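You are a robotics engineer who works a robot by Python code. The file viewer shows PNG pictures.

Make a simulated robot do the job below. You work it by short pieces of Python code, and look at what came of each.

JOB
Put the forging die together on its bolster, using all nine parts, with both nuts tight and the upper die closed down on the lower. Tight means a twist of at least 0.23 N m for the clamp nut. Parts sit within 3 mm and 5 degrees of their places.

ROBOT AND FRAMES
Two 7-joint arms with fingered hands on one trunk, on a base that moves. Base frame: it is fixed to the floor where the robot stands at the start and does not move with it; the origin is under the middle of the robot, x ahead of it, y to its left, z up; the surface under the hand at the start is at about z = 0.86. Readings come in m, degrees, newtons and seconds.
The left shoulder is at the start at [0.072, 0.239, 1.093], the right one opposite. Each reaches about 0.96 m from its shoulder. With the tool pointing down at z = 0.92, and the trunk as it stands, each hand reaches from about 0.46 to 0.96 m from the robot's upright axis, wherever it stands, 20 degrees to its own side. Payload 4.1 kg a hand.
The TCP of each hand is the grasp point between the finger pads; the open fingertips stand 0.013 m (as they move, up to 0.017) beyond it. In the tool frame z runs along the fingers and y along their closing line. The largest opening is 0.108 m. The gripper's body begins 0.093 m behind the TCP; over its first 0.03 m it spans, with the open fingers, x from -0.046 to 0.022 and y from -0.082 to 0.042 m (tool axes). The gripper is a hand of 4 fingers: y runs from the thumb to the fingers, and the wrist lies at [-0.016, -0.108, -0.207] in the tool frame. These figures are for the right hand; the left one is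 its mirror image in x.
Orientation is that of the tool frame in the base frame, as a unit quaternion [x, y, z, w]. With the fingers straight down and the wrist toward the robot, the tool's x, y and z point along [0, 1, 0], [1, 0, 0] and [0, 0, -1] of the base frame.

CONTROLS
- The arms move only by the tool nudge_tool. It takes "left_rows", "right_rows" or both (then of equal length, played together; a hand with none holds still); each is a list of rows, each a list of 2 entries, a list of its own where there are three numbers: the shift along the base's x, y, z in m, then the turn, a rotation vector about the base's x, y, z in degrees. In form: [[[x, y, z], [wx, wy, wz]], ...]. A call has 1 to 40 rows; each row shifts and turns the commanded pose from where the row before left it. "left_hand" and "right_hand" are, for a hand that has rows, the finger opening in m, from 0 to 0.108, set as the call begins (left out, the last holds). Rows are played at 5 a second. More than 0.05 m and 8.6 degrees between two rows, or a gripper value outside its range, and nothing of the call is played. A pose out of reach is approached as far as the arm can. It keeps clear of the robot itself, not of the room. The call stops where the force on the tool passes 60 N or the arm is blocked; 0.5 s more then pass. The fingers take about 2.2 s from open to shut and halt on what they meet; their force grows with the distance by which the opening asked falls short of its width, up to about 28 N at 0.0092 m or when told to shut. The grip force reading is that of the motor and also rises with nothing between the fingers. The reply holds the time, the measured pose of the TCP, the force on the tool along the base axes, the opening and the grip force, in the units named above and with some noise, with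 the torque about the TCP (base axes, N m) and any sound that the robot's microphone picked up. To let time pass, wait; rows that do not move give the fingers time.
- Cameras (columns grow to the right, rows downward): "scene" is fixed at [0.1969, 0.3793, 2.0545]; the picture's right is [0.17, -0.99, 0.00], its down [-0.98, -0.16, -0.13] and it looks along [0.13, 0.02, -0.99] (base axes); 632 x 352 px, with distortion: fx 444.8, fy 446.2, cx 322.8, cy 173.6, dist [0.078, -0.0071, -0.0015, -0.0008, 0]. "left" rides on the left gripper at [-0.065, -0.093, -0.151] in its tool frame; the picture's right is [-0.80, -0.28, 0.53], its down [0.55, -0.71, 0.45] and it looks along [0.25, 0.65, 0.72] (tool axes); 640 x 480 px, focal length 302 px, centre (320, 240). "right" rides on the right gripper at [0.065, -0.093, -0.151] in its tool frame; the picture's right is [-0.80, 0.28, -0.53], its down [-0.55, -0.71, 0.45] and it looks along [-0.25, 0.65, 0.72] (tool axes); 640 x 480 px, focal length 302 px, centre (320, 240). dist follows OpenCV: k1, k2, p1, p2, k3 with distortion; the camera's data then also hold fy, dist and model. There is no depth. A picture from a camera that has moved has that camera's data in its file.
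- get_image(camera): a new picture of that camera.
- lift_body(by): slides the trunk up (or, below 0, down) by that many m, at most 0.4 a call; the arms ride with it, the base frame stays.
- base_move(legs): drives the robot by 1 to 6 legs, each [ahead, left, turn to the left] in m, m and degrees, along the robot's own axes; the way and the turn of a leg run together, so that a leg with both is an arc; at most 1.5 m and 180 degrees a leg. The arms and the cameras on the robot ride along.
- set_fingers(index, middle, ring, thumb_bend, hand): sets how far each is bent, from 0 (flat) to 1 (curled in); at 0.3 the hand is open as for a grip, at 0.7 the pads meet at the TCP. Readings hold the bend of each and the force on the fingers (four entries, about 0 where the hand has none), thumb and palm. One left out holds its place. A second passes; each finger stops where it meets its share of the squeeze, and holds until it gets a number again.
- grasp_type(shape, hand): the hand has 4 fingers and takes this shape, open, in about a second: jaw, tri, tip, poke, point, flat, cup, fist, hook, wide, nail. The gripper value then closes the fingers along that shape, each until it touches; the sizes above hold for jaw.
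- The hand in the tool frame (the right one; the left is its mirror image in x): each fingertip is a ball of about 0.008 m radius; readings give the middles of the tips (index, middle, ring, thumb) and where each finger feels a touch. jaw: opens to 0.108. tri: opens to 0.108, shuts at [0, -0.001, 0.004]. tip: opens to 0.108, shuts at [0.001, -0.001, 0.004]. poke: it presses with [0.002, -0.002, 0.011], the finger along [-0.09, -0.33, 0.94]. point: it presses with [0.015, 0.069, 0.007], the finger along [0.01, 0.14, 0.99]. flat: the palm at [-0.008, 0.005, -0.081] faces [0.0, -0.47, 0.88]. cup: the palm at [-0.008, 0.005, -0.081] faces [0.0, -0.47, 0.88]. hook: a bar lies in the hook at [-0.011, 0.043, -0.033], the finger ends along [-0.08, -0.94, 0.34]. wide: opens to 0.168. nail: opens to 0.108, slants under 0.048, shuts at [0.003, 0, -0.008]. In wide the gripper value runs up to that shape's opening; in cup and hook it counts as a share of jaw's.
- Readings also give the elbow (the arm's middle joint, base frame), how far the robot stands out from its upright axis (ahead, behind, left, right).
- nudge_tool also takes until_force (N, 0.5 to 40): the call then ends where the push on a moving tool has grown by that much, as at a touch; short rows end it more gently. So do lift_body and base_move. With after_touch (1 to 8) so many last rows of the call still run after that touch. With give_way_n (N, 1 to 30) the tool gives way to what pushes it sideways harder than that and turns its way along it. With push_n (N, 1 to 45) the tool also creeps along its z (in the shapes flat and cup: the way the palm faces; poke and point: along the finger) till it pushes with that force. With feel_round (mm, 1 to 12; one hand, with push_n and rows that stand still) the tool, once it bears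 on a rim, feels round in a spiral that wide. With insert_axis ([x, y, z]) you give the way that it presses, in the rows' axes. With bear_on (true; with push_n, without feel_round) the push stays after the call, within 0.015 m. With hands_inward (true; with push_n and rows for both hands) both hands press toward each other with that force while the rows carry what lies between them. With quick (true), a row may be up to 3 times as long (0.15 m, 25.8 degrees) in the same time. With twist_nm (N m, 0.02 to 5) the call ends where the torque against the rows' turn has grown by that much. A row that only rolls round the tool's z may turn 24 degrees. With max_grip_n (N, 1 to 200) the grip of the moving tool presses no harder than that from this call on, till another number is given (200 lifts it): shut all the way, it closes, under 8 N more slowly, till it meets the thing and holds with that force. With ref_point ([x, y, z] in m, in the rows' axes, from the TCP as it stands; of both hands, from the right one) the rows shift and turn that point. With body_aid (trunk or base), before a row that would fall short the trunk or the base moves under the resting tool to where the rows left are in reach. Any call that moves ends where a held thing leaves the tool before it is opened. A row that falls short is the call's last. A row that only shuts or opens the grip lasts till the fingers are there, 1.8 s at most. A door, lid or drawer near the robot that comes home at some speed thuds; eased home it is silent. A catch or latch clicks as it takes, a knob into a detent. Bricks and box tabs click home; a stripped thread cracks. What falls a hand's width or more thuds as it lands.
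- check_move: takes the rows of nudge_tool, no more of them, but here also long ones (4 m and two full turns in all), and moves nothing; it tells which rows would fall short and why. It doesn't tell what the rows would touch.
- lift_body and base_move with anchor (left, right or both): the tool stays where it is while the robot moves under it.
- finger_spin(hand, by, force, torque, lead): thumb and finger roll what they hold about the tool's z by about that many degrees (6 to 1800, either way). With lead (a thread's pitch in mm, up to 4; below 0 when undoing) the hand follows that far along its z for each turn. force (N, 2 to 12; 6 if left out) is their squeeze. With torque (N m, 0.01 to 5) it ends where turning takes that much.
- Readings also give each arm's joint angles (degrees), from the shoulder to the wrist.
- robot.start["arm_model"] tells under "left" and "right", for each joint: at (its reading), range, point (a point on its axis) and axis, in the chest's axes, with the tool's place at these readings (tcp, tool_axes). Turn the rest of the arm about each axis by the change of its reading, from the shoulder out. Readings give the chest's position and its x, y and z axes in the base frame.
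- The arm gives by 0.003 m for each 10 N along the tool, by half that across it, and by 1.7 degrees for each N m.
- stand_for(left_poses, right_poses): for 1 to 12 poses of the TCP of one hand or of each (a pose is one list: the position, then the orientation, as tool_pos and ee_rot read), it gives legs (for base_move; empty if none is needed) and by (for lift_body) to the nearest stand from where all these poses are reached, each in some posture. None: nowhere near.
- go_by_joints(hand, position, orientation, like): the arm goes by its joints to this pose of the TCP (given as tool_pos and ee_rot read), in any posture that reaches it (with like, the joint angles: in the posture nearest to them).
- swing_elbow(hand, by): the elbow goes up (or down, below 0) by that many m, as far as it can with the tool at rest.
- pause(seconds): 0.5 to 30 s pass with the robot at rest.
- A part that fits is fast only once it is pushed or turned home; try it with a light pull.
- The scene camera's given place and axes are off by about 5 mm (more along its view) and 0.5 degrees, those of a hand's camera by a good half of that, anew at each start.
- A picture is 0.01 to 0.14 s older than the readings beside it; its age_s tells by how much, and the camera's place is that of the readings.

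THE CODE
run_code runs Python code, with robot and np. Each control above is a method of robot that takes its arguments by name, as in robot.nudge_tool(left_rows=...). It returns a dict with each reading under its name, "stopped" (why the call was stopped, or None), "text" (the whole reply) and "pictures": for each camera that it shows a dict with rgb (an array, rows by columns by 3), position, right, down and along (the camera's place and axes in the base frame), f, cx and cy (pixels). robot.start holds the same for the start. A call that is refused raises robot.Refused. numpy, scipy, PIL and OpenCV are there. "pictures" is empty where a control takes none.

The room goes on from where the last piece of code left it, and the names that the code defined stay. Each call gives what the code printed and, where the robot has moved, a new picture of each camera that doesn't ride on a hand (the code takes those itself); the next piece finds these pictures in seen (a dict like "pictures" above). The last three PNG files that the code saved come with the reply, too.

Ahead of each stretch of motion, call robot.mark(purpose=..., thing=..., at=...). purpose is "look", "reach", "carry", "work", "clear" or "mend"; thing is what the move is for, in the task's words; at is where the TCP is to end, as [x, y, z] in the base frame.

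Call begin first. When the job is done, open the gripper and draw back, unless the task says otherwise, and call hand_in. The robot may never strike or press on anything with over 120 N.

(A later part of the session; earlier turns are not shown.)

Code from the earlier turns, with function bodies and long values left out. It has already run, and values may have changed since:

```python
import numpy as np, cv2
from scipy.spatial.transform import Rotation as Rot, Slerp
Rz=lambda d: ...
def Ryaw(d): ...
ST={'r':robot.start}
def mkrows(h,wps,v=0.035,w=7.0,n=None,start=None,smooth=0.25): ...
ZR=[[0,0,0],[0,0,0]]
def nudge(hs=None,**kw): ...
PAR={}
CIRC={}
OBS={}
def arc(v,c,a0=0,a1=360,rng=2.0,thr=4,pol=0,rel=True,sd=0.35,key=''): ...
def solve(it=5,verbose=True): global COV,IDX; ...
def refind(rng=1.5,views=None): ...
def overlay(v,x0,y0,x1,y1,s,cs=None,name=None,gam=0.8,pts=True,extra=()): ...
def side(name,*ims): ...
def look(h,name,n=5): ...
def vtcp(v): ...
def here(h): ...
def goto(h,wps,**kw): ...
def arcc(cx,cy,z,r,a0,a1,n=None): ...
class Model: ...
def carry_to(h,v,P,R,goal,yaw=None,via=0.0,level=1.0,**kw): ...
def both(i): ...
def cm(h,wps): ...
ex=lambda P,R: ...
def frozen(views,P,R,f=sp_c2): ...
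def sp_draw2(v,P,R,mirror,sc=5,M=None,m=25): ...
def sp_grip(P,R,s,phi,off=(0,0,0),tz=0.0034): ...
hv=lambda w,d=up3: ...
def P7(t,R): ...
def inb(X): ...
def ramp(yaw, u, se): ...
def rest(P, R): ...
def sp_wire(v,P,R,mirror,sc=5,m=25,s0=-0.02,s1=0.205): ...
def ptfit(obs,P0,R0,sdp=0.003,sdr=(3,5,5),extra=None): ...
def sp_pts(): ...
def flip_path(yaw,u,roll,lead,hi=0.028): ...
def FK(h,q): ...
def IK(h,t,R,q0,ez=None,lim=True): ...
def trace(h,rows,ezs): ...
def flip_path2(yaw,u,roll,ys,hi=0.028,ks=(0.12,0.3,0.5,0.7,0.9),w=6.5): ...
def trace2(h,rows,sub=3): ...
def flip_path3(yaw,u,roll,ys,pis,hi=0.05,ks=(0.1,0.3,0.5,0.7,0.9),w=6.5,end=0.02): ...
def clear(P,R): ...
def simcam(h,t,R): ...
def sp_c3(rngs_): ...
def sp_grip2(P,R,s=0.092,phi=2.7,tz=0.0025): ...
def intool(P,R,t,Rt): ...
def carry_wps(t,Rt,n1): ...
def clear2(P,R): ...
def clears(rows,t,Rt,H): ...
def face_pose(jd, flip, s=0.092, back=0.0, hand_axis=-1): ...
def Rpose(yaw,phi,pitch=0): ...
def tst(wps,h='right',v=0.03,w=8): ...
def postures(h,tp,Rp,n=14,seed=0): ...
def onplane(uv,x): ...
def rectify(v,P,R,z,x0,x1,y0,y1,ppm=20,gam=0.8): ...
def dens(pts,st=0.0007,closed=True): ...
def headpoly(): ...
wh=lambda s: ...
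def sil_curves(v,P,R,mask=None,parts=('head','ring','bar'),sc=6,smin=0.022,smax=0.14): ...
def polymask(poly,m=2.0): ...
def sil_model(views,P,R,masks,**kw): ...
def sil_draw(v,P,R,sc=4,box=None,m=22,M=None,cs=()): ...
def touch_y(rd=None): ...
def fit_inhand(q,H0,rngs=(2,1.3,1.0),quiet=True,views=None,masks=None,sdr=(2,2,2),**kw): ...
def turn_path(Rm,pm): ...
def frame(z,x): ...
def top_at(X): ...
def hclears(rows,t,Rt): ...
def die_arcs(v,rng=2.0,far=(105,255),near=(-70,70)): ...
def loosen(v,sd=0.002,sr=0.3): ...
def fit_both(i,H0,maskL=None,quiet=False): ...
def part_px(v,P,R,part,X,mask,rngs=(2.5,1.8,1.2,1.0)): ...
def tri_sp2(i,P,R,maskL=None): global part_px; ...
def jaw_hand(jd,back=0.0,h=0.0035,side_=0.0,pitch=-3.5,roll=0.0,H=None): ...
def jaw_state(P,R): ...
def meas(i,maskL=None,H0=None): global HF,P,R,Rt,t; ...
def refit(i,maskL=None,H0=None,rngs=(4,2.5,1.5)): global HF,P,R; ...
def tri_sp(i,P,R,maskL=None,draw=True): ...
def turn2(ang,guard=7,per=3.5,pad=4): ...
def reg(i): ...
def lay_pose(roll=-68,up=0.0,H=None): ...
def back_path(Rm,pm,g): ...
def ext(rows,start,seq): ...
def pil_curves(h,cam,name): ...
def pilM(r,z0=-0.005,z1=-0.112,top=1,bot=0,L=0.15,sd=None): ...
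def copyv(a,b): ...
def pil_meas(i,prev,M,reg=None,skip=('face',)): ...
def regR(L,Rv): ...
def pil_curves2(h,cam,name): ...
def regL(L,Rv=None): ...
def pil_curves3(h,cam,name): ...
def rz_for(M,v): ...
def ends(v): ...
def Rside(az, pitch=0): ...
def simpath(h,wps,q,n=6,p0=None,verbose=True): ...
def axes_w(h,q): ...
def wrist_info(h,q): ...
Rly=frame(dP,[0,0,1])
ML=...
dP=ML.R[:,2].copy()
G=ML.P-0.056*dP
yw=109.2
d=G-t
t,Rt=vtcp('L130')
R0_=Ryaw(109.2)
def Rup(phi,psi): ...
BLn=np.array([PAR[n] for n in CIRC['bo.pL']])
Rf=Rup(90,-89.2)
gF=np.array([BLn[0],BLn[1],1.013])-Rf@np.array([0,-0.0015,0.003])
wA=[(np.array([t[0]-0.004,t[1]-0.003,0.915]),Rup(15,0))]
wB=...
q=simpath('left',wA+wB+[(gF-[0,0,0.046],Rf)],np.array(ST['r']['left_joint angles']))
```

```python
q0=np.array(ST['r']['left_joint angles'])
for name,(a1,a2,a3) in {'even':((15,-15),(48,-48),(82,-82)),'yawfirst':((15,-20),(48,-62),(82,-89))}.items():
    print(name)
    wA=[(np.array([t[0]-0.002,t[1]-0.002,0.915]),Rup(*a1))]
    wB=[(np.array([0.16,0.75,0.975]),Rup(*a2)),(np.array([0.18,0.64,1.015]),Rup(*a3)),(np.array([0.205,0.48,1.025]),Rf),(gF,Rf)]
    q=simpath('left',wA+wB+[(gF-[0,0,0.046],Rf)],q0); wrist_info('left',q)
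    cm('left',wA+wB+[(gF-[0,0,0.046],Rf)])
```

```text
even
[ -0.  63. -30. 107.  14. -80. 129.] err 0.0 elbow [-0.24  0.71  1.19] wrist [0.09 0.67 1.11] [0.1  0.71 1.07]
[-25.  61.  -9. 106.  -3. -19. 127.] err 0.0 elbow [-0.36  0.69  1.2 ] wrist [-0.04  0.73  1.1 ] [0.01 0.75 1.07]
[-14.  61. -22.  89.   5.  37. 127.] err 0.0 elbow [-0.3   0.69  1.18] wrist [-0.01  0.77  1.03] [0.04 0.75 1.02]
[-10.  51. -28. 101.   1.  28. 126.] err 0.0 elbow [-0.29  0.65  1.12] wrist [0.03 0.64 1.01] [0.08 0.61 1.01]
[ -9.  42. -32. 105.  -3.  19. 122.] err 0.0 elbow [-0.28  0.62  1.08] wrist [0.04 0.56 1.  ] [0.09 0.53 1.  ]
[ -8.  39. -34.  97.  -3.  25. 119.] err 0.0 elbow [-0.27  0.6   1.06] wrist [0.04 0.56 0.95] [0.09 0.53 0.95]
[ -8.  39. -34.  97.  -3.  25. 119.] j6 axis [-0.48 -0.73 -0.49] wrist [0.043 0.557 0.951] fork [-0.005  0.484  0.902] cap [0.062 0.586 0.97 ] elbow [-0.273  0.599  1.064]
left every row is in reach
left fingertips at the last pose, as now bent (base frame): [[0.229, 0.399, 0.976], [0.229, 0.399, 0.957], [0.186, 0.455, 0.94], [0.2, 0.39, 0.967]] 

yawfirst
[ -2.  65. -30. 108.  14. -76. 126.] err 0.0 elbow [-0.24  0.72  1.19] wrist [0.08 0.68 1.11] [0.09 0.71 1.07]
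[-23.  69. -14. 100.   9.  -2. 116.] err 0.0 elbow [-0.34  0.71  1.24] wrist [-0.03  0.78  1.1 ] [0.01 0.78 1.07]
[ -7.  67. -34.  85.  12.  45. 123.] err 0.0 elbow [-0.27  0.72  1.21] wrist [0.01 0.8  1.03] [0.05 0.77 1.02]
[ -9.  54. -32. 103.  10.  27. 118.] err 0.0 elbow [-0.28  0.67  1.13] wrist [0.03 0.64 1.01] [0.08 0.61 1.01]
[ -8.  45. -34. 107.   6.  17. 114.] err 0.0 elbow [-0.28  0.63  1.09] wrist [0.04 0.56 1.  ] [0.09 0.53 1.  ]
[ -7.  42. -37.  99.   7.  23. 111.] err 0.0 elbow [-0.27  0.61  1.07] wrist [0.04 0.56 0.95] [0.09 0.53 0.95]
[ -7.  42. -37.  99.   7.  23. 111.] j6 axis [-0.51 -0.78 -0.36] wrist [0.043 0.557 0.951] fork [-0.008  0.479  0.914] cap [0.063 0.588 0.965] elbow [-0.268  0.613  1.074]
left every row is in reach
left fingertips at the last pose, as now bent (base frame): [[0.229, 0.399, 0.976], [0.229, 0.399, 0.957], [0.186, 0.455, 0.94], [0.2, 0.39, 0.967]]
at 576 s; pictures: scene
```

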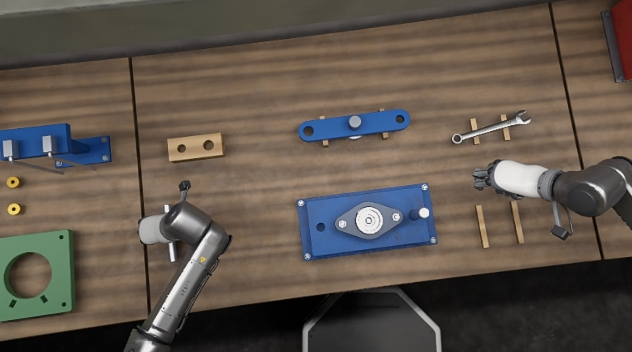

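```python
sl=Slerp([0,1],Rot.from_matrix([R0_,Rf])); S_=lambda s: sl(s).as_matrix()
wA=[(np.array([t[0],t[1],0.905]),S_(0.08))]
wB=[(np.array([0.168,0.72,0.985]),S_(0.5)),(np.array([0.187,0.58,1.022]),S_(0.95)),(np.array([0.207,0.46,1.024]),Rf),(gF,Rf)]
q=simpath('left',wA+wB+[(gF-[0,0,0.046],Rf)],q0); wrist_info('left',q)
cm('left',wA+wB+[(gF-[0,0,0.046],Rf)])
rows=mkrows('left',wA+wB,v=0.03,w=6.5,start=(t,Rt)); print(len(rows)); p_,R_=t.copy(),Rt.copy()
for a,b in rows:
    p_=p_+a; R_=Rot.from_rotvec(np.radians(b)).as_matrix()@R_; print((p_+R_@[0.094,0,0.003]).round(3),end=' ')
```

```text
[  7.  60. -29. 101.  26. -91. 125.] err 0.0 elbow [-0.2   0.71  1.17] wrist [0.14 0.69 1.12] [0.14 0.72 1.07]
[-21.  66.  -7. 115.  36. -37. 110.] err 0.0 elbow [-0.33  0.71  1.22] wrist [0.   0.74 1.15] [0.04 0.74 1.11]
[ -6.  71. -41. 101.  35.  35. 106.] err 0.0 elbow [-0.27  0.73  1.23] wrist [0.   0.73 1.03] [0.05 0.7  1.02]
[ -5.  59. -40. 110.  33.  24.  97.] err 0.0 elbow [-0.26  0.69  1.15] wrist [0.03 0.62 1.01] [0.08 0.59 1.01]
[ -6.  50. -39. 112.  31.  16.  93.] err 0.0 elbow [-0.26  0.65  1.11] wrist [0.04 0.56 1.  ] [0.09 0.53 1.  ]
[ -4.  48. -44. 104.  30.  22.  92.] err 0.0 elbow [-0.25  0.65  1.1 ] wrist [0.04 0.56 0.95] [0.09 0.53 0.95]
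[ -4.  48. -44. 104.  30.  22.  92.] j6 axis [-0.54 -0.84 -0.03] wrist [0.043 0.557 0.951] fork [-0.012  0.473  0.948] cap [0.064 0.591 0.952] elbow [-0.251  0.646  1.099]
left every row is in reach
left fingertips at the last pose, as now bent (base frame): [[0.229, 0.399, 0.976], [0.229, 0.399, 0.957], [0.186, 0.455, 0.94], [0.2, 0.39, 0.967]] 

29
[0.066 0.758 0.871] [0.066 0.759 0.876] [0.065 0.762 0.883] [0.065 0.764 0.891] [0.066 0.762 0.896] [0.069 0.759 0.899] [0.072 0.754 0.902] [0.076 0.75  0.906] [0.081 0.745 0.909] [0.087 0.739 0.913] [0.094 0.733 0.917] [0.101 0.724 0.919] [0.11  0.71  0.919] [0.119 0.694 0.918] [0.128 0.678 0.918] [0.138 0.66  0.918] [0.148 0.642 0.92 ] [0.158 0.624 0.921] [0.168 0.605 0.924] [0.179 0.584 0.927] [0.186 0.557 0.928] [0.193 0.527 0.929] [0.199 0.497 0.929] [0.206 0.467 0.929] [0.21  0.441 0.927] [0.213 0.422 0.924] [0.215 0.408 0.921] [0.216 0.4   0.92 ] [0.216 0.397 0.919]
at 576 s; pictures: scene
```

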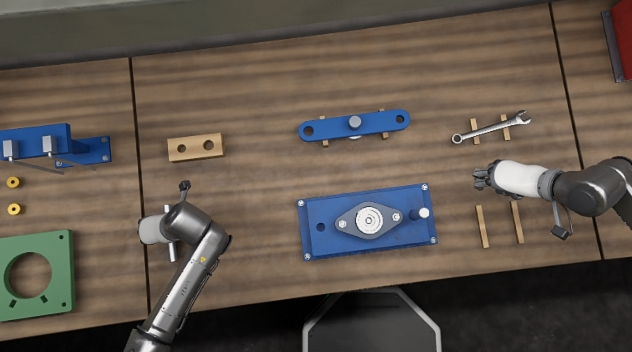

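```python
robot.mark(purpose='mend',thing='small guide pillar',at=gF.round(3).tolist())
r=nudge(left_rows=mkrows('left',wA,v=0.009,w=3.5,start=(t,Rt)))
look('left','L131')
t,Rt=vtcp('L131')
def intool(M,v):
    t,Rt=vtcp(v); ax=Rt.T@M.R[:,2]; top=Rt.T@(M.P-t); g=top-ax*top[0]/ax[0]
    print('top in tool',(top*1000).round(1),'at x=0',(g*1000).round(1),'axis',ax.round(3)); return top,Rt.T@M.R
ML.fit(['L131'],t+Rt@[-0.0555,-0.001,0.003],Rt@R0_.T@Rly,sd_p=(0.002,0.002,0.002),sd_r=(4,4,4),rngs=(6,4,2,1.2)); intool(ML,'L131')
side('b.png',ML.draw('L131',200,200,460,420,4.5))
```

```text
t 577.7 stopped: None
left pos [0.1543, 0.7883, 0.9053] yaw 103.45 tilt [ 6.65 -3.58] F [-0.6, -0.1, -3.6] M [0.03, -0.07, 0.0] open 0.0131 grip 17.3
   ff [8.8, 6.8, 0.0, 0.1, 15.2, 0.0] tips [[-0.0104, 0.0134, 0.0036], [0.0099, 0.0133, 0.0033], [0.0261, -0.0044, -0.0714], [0.0, -0.017, 0.0032]] 
   q [6.2, 59.9, -27.9, 102.5, 25.9, -91.6, 125.4] elbow [-0.198, 0.7076, 1.1721]
  | left_touch: [[-0.0103, 0.0084, 0.0037], [0.0103, 0.0084, 0.0036], -, [-0.0004, -0.0127, 0.0025]]
  | left joints allow a turn about the tool's z of: [360.0, -60.0]
L131 tcp [0.1546 0.7865 0.9043] vs reading (mm) [ 0.3 -1.8 -1. ] deg [-0.11  0.04 -0.08] sd 0.0
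P [0.2075 0.7989 0.9132] tilt [54.32 13.22] yaw 171.75 sd mm [0.09 0.33 0.7 ] deg [3.82 1.03 0.68] [('s0', 32, 0.35), ('s1', 39, 0.52), ('end', 51, 0.24)]
top in tool [-54.8  -2.   -2.9] at x=0 [ 0.  -1.2  3.9] axis [-0.992 -0.014 -0.123]
at 578 s; pictures: scene, b.png
```

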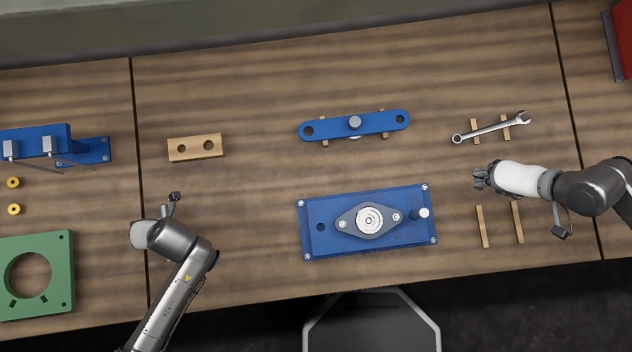

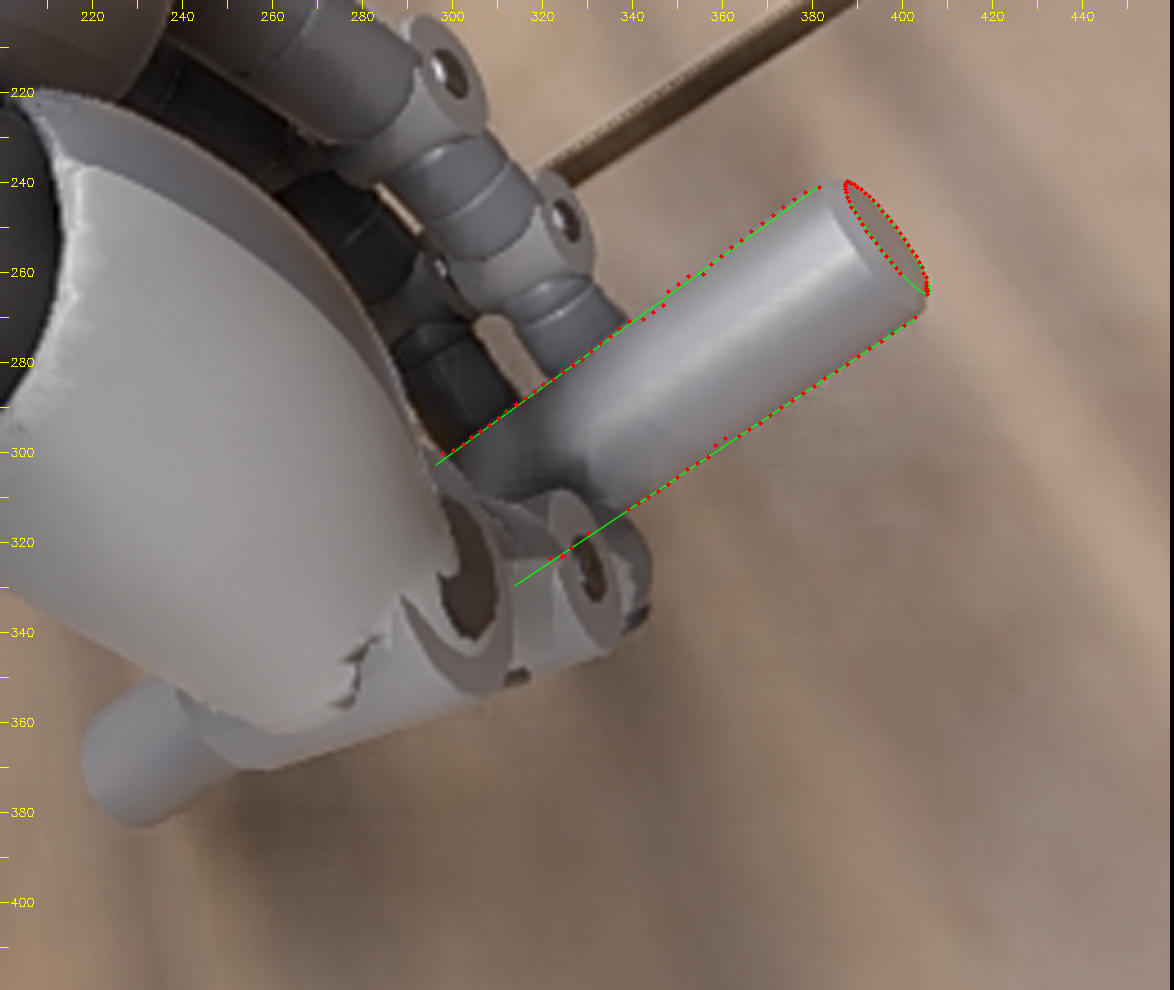

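```python
Rf2=Rup(81,-89.2); sl=Slerp([0,1],Rot.from_matrix([Rt,Rf2]))
gF2=np.array([BLn[0],BLn[1],1.018])-0.018*Rf[:,2]-Rf2@np.array([0,-0.0015,0.004])
wB=[(np.array([0.166,0.74,0.985]),S_(0.48)),(np.array([0.185,0.60,1.022]),S_(0.97)),(np.array([0.203,0.47,1.024]),Rf2),(gF2,Rf2)]
rows=mkrows('left',wB,v=0.036,w=8.3,start=(t,Rt)); print(len(rows),max(np.linalg.norm(x[1]) for x in rows),max(np.linalg.norm(x[0]) for x in rows))
c=robot.check_move(left_rows=rows)['text']; print(c)
if 'every row' in c and max(np.linalg.norm(x[1]) for x in rows)<8.6:
    r=nudge(left_rows=rows+[ZR]); wrist_info('left',np.array(r['left_joint angles']))
    both(132)
    side('a.png',overlay('L132',0,0,640,480,2,['bo.pL','st.L','d3.far'],gam=0.8,pts=False)); side('b.png',overlay('R132',100,0,400,200,3,['bo.pL','bo.pR'],gam=0.7))
```

```text
22 8.00433561357131 0.0347176002516344
every row is in reach
left fingertips at the last pose, as now bent (base frame): [[0.224, 0.417, 1.029], [0.223, 0.42, 1.009], [0.181, 0.486, 1.004], [0.195, 0.409, 1.019]]
t 582.8 stopped: None
left pos [0.2096, 0.4197, 1.0195] yaw 19.67 tilt [ 19.   -53.32] F [0.1, -1.1, -3.3] M [0.03, 0.0, 0.0] open 0.0125 grip 16.9
   ff [7.7, 7.7, 0.0, 0.0, 15.4, 0.1] tips [[-0.0102, 0.0114, 0.0037], [0.0083, 0.0127, 0.0038], [0.0261, -0.0044, -0.0714], [-0.0002, -0.0184, 0.0031]] 
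   q [-7.4, 56.1, -35.1, 120.4, 44.1, 5.3, 78.8] elbow [-0.2736, 0.6807, 1.1406]
  | left_touch: [[-0.0091, 0.0071, 0.0038], [0.009, 0.0081, 0.0041], -, [-0.0001, -0.0121, 0.0024]]
  | left joints allow a turn about the tool's z of: [350.0, -190.0]
[ -7.  56. -35. 120.  44.   5.  79.] j6 axis [-0.53 -0.84  0.1 ] wrist [0.036 0.576 1.039] fork [-0.017  0.492  1.048] cap [0.057 0.61  1.035] elbow [-0.274  0.68   1.141]
L132 tcp [0.2087 0.4188 1.017 ] vs reading (mm) [-0.9 -0.9 -2.5] deg [0.26 0.07 0.07] sd 0.0
R132 tcp [0.3715 0.0191 0.9998] vs reading (mm) [ 1.8 -0.8 -0.7] deg [0.12 0.04 0.03] sd 0.0
at 583 s; pictures: scene, a.png, b.png
```

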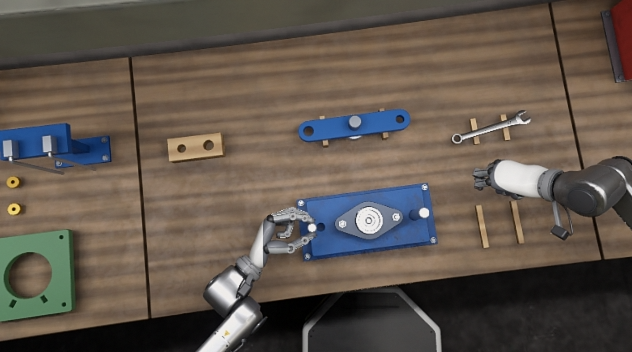

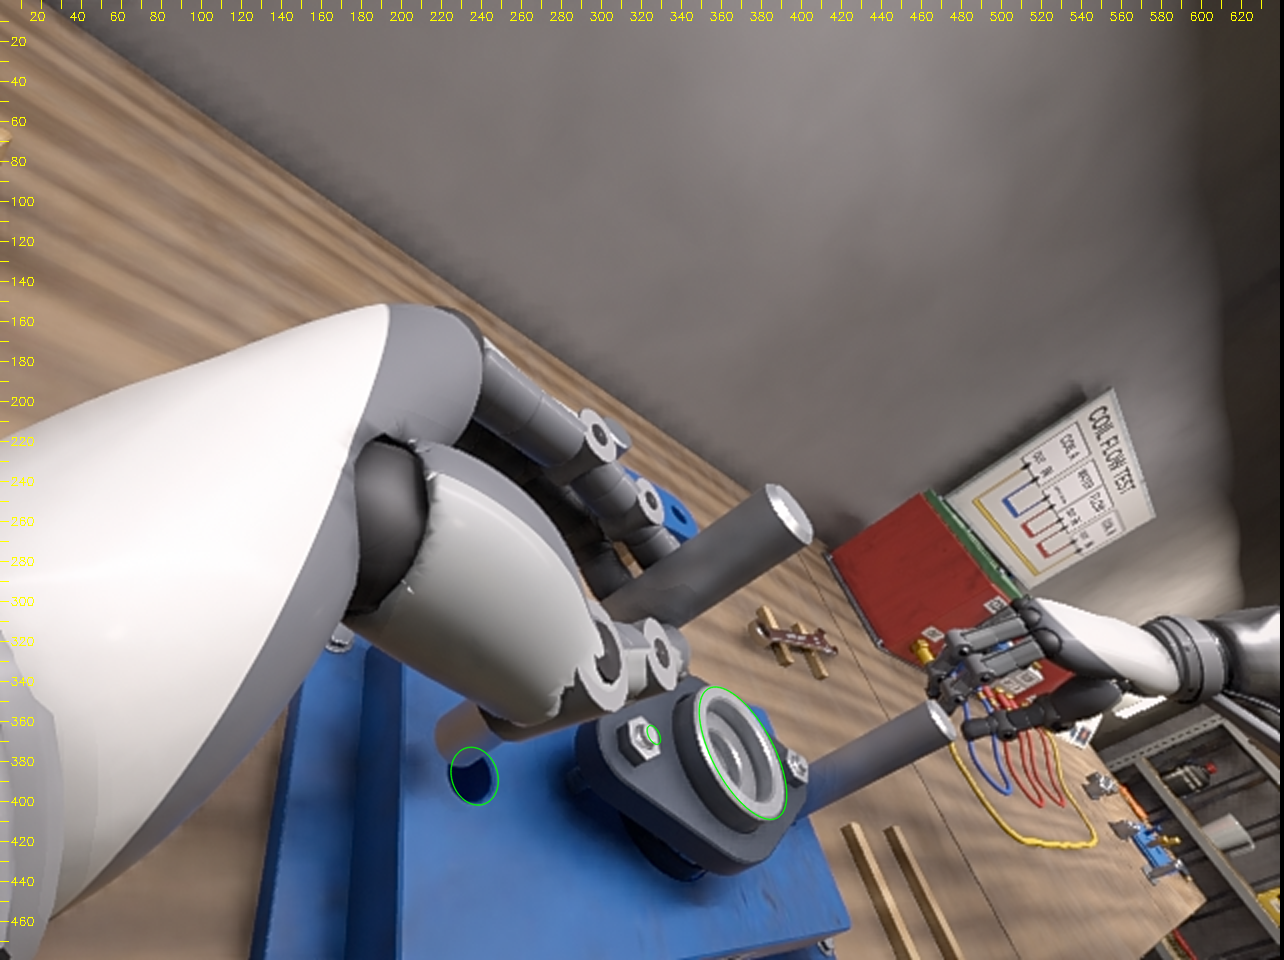

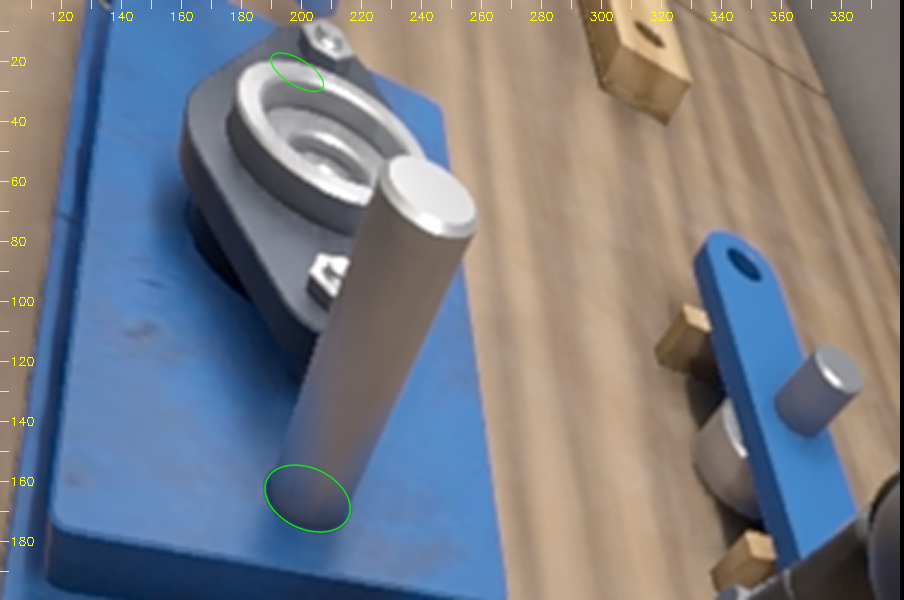

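```python
look('scene','S132',8)
print([k for k in OBS if k[0]=='S111'])
loosen('L132',0.0015,0.2)
arc('L132','bo.pL',-60,60,2.5,pol=1); arc('L132','bo.pL',60,130,2.,pol=1,key='a'); arc('L132','bo.pL',-130,-60,2.,pol=1,key='b'); die_arcs('L132',2.0); arc('L132','st.L',100,260,1.5); arc('L132','st.R',100,260,1.5)
solve(3,7)
side('a.png',overlay('L132',200,330,420,420,8,['bo.pL','st.L','st.R','d3.far'],gam=0.7))
side('b.png',overlay('S132',285,200,365,250,16,['bo.pL','st.L','d3.far'],gam=1))
```

```text
[]
L132/bo.pL:0.20(19) L132/bo.pL:0.21(11) L132/d3.far:0.13(64) L132/d3.near:0.24(60) L132/st.L:0.22(10) L132/st.R:0.11(8)
at 583 s; pictures: a.png, b.png
```

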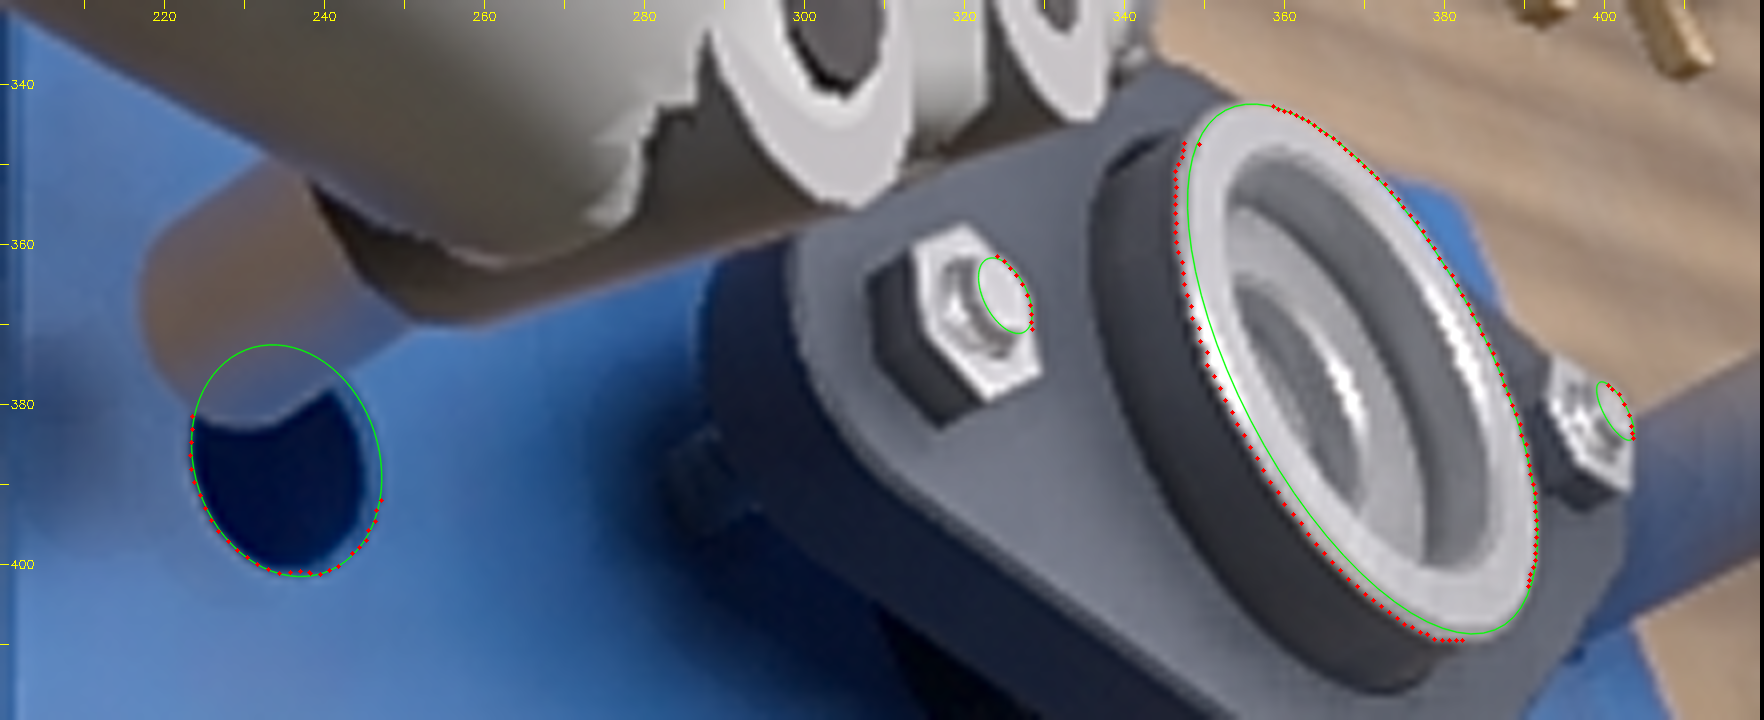

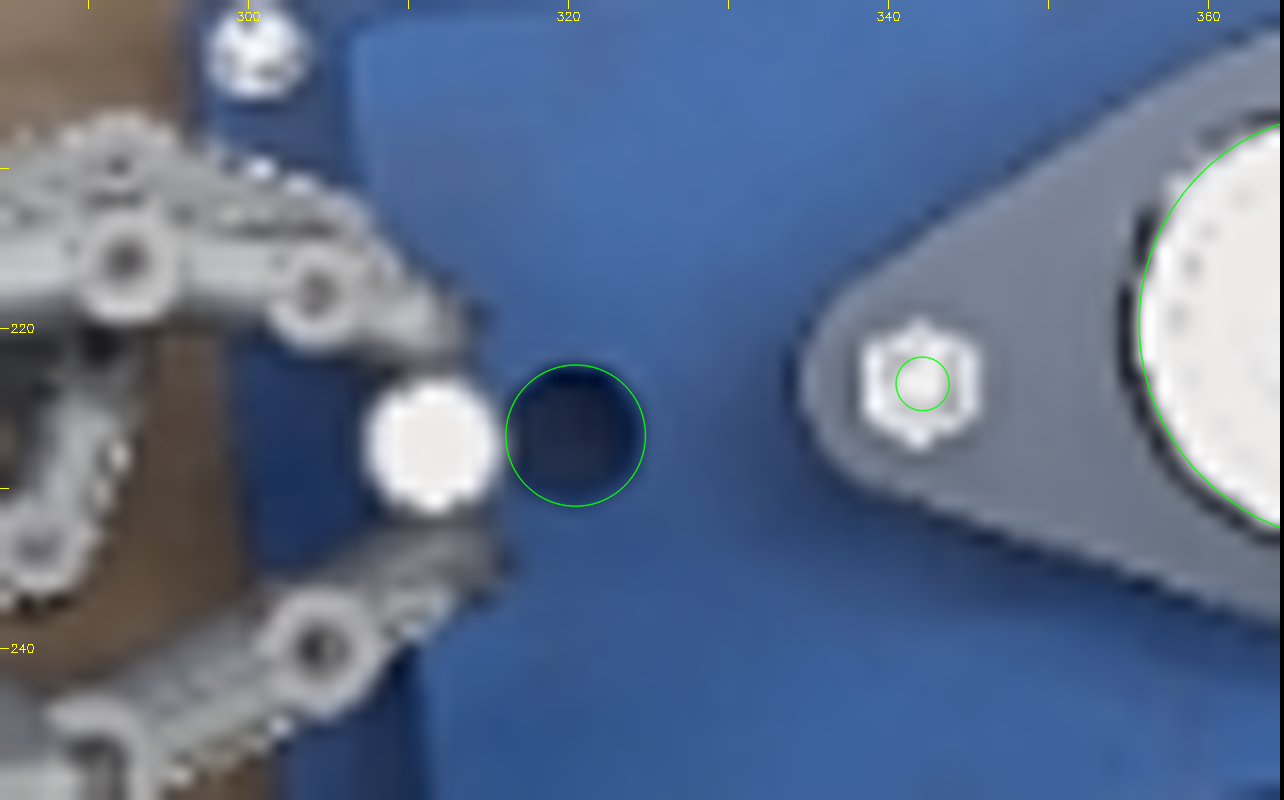

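```python
def pil_side(h,cam,name):
    if name=='scene': return [('top',arcc(0,0,-0.0008,h['rs'],0,360),-1)]
    if name=='right': return []
    a=np.degrees(np.arctan2(cam[1],cam[0]))
    h1=dict(h,z0=-0.003,z1=-0.04,top=0,bot=0); h2=dict(h,z0=h['zl'],z1=-h['L']+0.003,top=0,bot=1)
    o=pil_curves(h1,cam,name)+[(n+'b',c,p) for n,c,p in pil_curves(h2,cam,name)]
    return o+[('end',arcc(0,0,0,h['r']-h['ch'],a-80,a+80),-1),('far',arcc(0,0,0,h['r']-h['ch'],a+100,a+260),-1)]
MU=Model(pil_side,dict(r=0.0099,ch=0.0018,L=0.15,rs=0.0092,zl=-0.128),{'r':0.0002,'rs':0.001,'L':0.001,'ch':0.0004})
t,Rt=vtcp('L132'); P0=t+Rt@[-0.0548,-0.002,-0.003]
MU.fit(['L132','S132'],P0,np.eye(3),sd_p=(0.003,)*3,sd_r=(3,3,0.01),rngs=(4,2.5,1.5,1.0),fit_shape=True)
intool(MU,'L132'); foot=MU.P-MU.R[:,2]*MU.shape['L']; print('foot',foot,(foot-BLn[:3])*1000)
side('a.png',MU.draw('L132',205,230,420,410,6,['bo.pL']),MU.draw('S132',300,215,330,240,16,['bo.pL'],gam=1))
```

```text
P [0.2082 0.4127 1.0728] tilt [ 0.21 -0.93] yaw 0.00 sd mm [0.25 0.19 0.08] deg [0.19 0.24 0.01] [('s0', 31, 0.55), ('s1', 36, 0.46), ('s0b', 8, 0.38), ('s1b', 4, 0.28), ('botb', 7, 0.53), ('end', 9, 0.55), ('far', 24, 0.13), ('top', 60, 0.23)]
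{'r': np.float64(10.05), 'ch': np.float64(2.24), 'L': np.float64(149.01), 'rs': np.float64(8.79), 'zl': -128.0}
top in tool [-54.4  -3.1  -3.6] at x=0 [ 0.  -2.8  4.2] axis [-0.99  -0.007 -0.141]
foot [0.2077 0.4151 0.9238] [-6.887 18.821 19.384]
at 583 s; pictures: a.png
```

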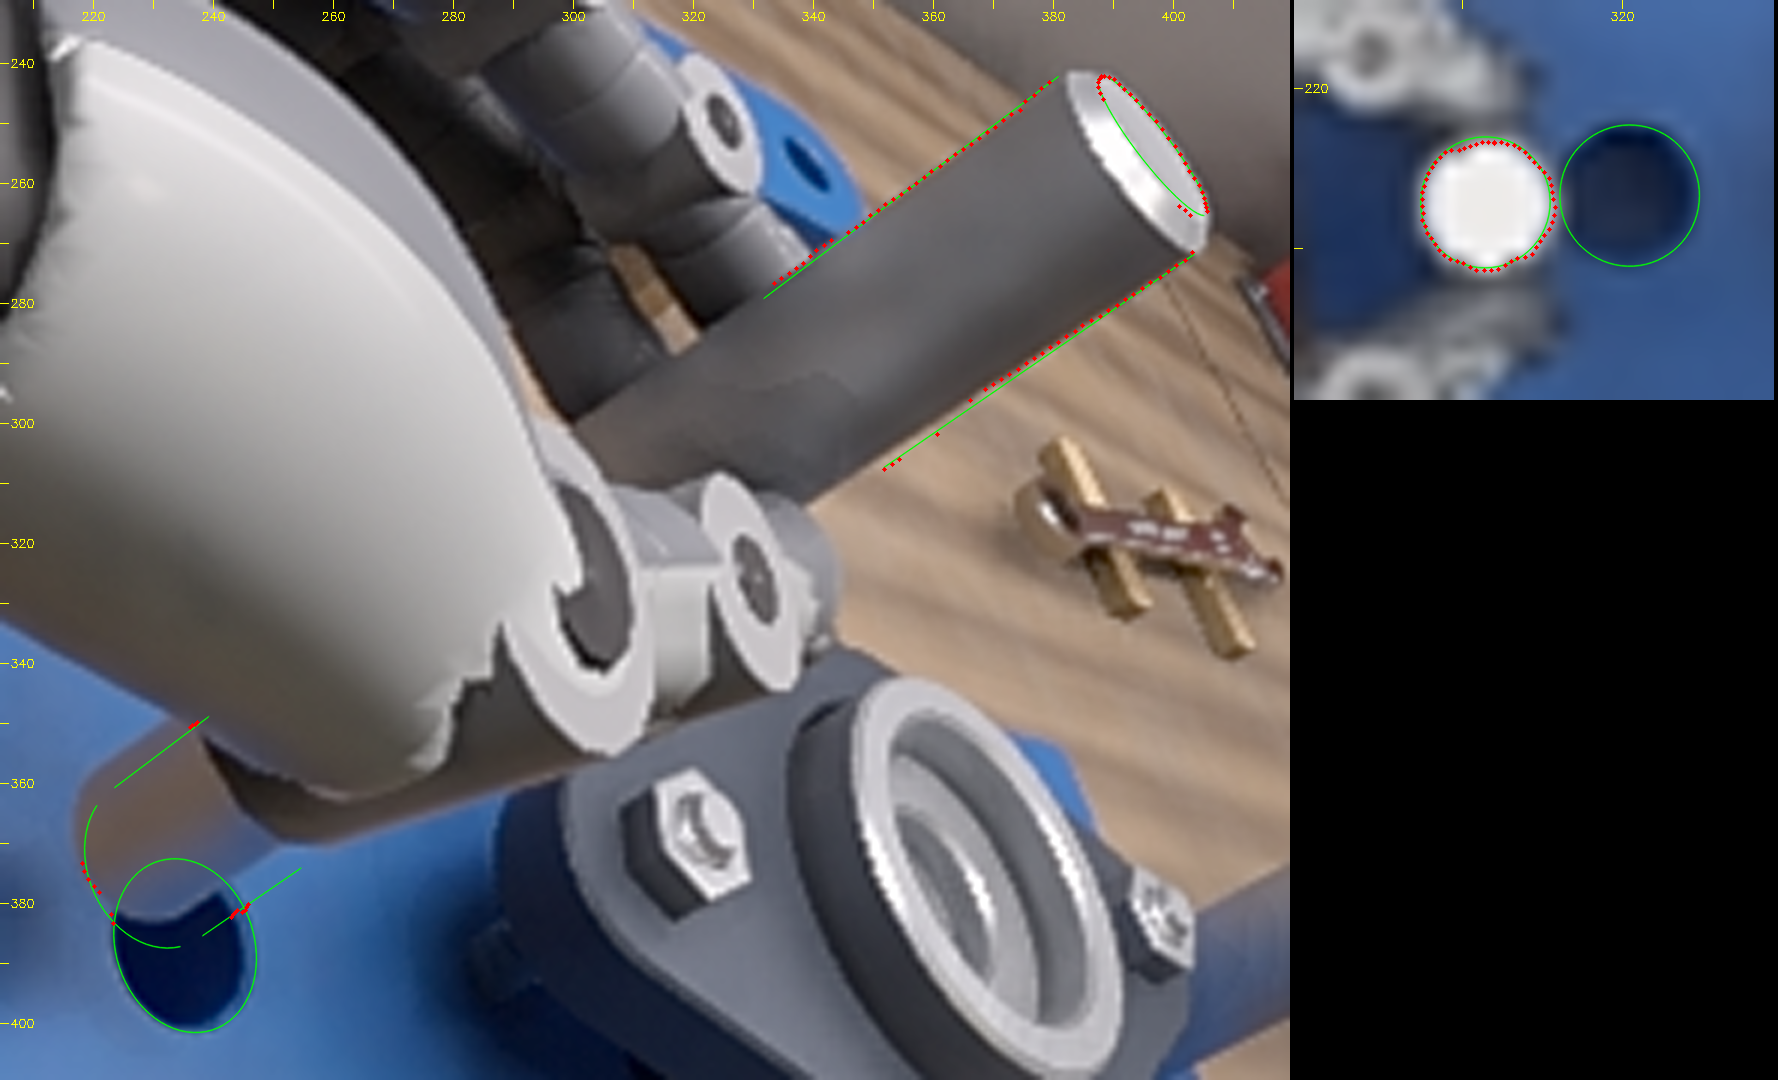

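```python
def Rtilt(ax,ay): return Rot.from_rotvec(np.radians([-ay,ax,0])).as_matrix()
MU.shape.update(r=0.0099,ch=0.002,L=0.15,zl=-0.132)
MU.fit(['L132','S132'],MU.P,Rtilt(-1.1,-1.3),sd_p=(0.003,)*3,sd_r=(3,3,0.01),rngs=(3,2.5,1.5,1.0),fit_shape=True,thr=3,skip=('end',))
intool(MU,'L132'); foot=MU.P-MU.R[:,2]*MU.shape['L']; print('foot',foot,(foot-BLn[:3])*1000)
side('a.png',MU.draw('L132',205,230,420,410,6,['bo.pL']),MU.draw('S132',300,215,330,240,16,['bo.pL'],gam=1))
```

```text
P [0.2079 0.4125 1.0728] tilt [-1.06 -1.67] yaw -0.02 sd mm [0.23 0.19 0.11] deg [0.08 0.11 0.01] [('s0', 40, 0.16), ('s1', 38, 0.28), ('s0b', 40, 0.32), ('s1b', 36, 0.15), ('botb', 26, 0.12), ('far', 24, 0.08), ('top', 60, 0.16)]
{'r': np.float64(9.87), 'ch': np.float64(2.05), 'L': np.float64(149.96), 'rs': np.float64(8.76), 'zl': -132.0}
top in tool [-54.4  -3.5  -3.5] at x=0 [ 0.  -1.7  4. ] axis [-0.99  -0.032 -0.137]
foot [0.2107 0.4169 0.9229] [-3.8372 20.592  18.4936]
at 583 s; pictures: a.png
```

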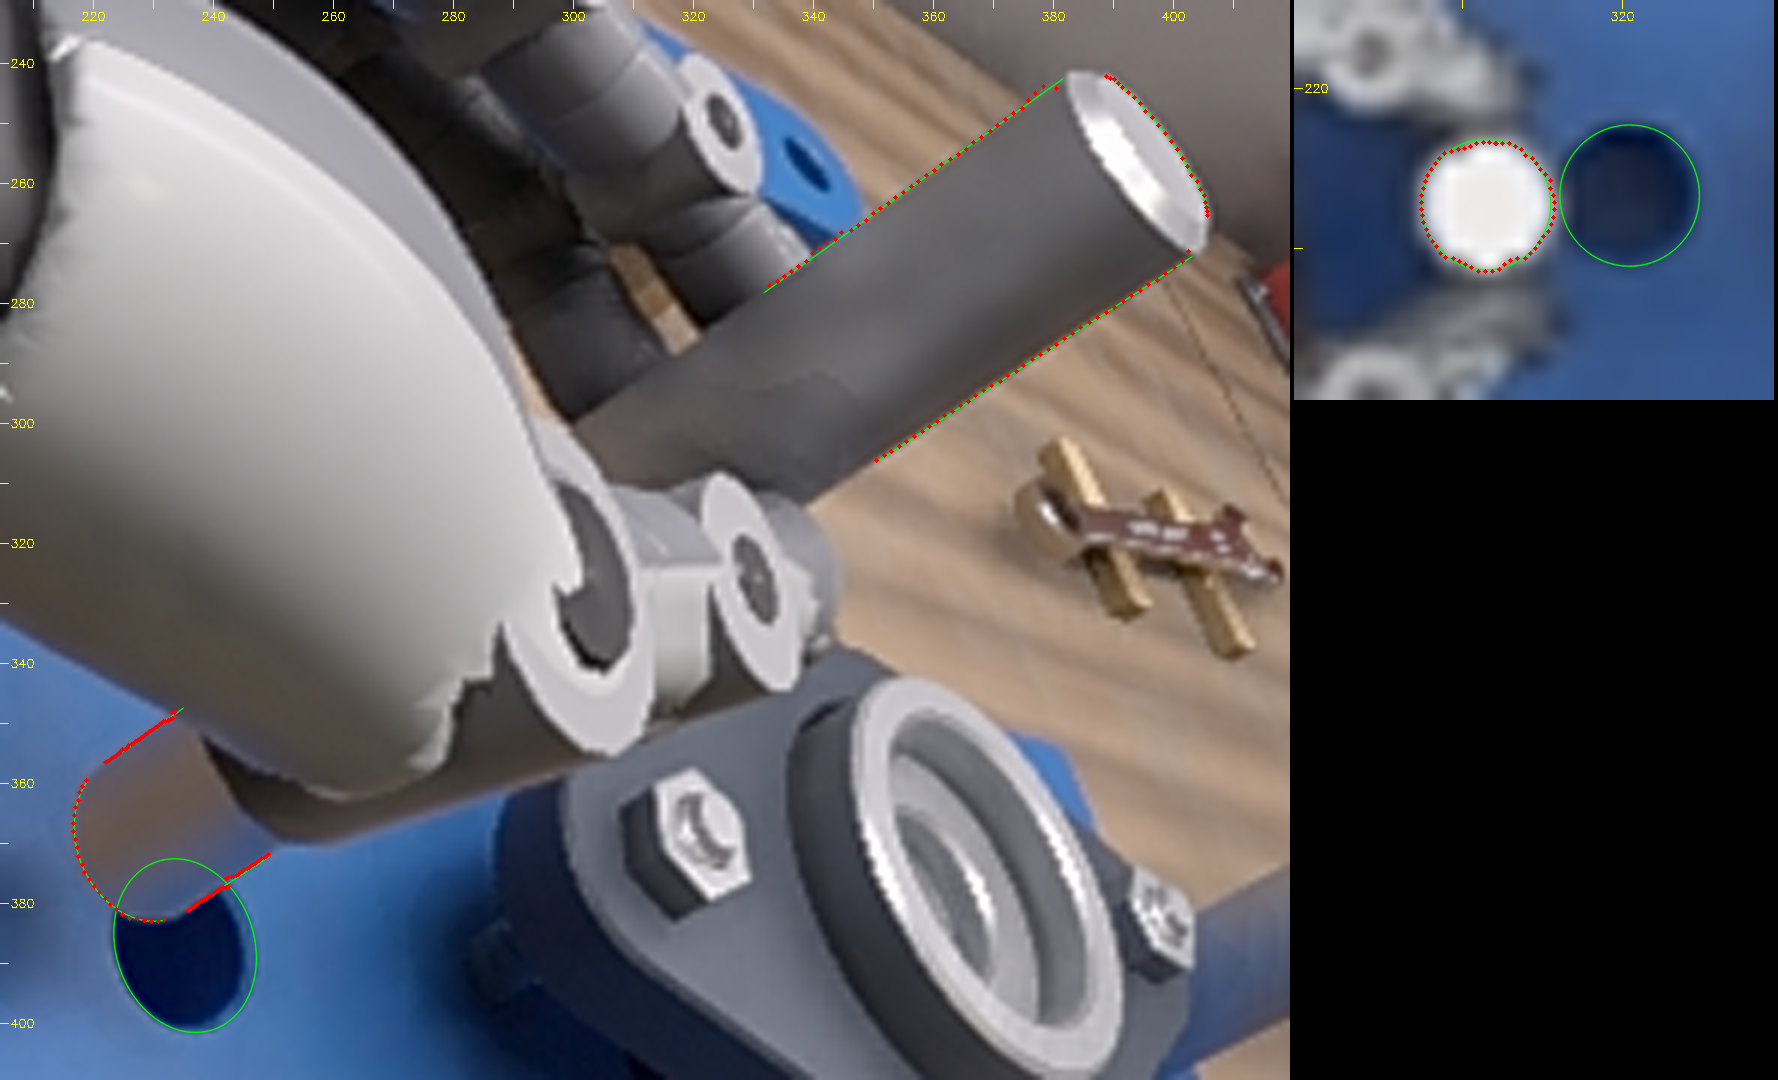

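```python
robot.mark(purpose='carry',thing='small guide pillar',at=[0.215,0.401,1.005])
r=carry_to('left','L132',foot,MU.R,[BLn[0],BLn[1],0.9095],v_=0.007,w=1.3,pad=2)
def measU(i,prev):
    L,S=f'L{i}',f'S{i}'; look('left',L); look('scene',S,8)
    loosen(L,0.0015,0.2); copyv(f'L{prev}',L)
    die_arcs(L,2.0); arc(L,'st.L',100,260,1.5); arc(L,'st.R',100,260,1.5); solve(3,0); refind(1.2,[L]); solve(3,4)
    t0,R0=vtcp(f'L{prev}'); t,Rt=vtcp(L)
    MU.fit([L,S],t+Rt@R0.T@(MU.P-t0),Rt@R0.T@MU.R,sd_p=(0.003,)*3,sd_r=(3,3,0.01),rngs=(3,2,1.5,1.0),thr=3,skip=('end',))
    intool(MU,L); foot=MU.P-MU.R[:,2]*MU.shape['L']; print('foot',foot,(foot-BLn[:3])*1000)
    side('a.png',MU.draw(L,195,230,420,410,6,['bo.pL','st.L','d3.far']),MU.draw(S,300,215,330,240,16,['bo.pL'],gam=1)); return foot
foot=measU(133,132)
```

```text
t 584.7 stopped: None
left pos [0.2158, 0.4013, 1.005] yaw 19.69 tilt [ 18.91 -53.54] F [0.6, -0.3, -3.9] M [0.01, 0.0, -0.02] open 0.0132 grip 17.1
   ff [8.1, 8.1, 0.0, 0.0, 16.2, 0.1] tips [[-0.0102, 0.0114, 0.0037], [0.0083, 0.0127, 0.0038], [0.0261, -0.0044, -0.0714], [-0.0002, -0.0184, 0.0031]] 
   q [-6.3, 52.5, -36.4, 118.9, 44.1, 4.1, 78.3] elbow [-0.2695, 0.6684, 1.1161]
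  | left_touch: [[-0.0111, 0.0068, 0.0044], [0.0089, 0.0077, 0.004], -, [0.0005, -0.0118, 0.0033]]
  | left joints allow a turn about the tool's z of: [350.0, -190.0]
L133 tcp [0.2141 0.399  1.0053] vs reading (mm) [-1.7 -2.3  0.3] deg [ 0.08 -0.11 -0.03] sd 0.0
L133/d3.far:0.14(69) L133/d3.near:0.17(64) L133/st.L:0.32(11) L133/st.R:0.09(8)
P [0.2155 0.3954 1.0601] tilt [-0.21 -0.2 ] yaw -0.07 sd mm [0.23 0.19 0.07] deg [0.08 0.09 0.01] [('s0', 40, 0.16), ('s1', 40, 0.18), ('s0b', 40, 0.57), ('s1b', 37, 0.25), ('botb', 24, 0.16), ('far', 24, 0.08), ('top', 60, 0.18)]
top in tool [-54.4  -3.3  -3.4] at x=0 [ 0.  -1.6  3.9] axis [-0.991 -0.032 -0.133]
foot [0.2161 0.3959 0.9101] [ 1.5328 -0.3502  5.6665]
at 585 s; pictures: scene, a.png
```

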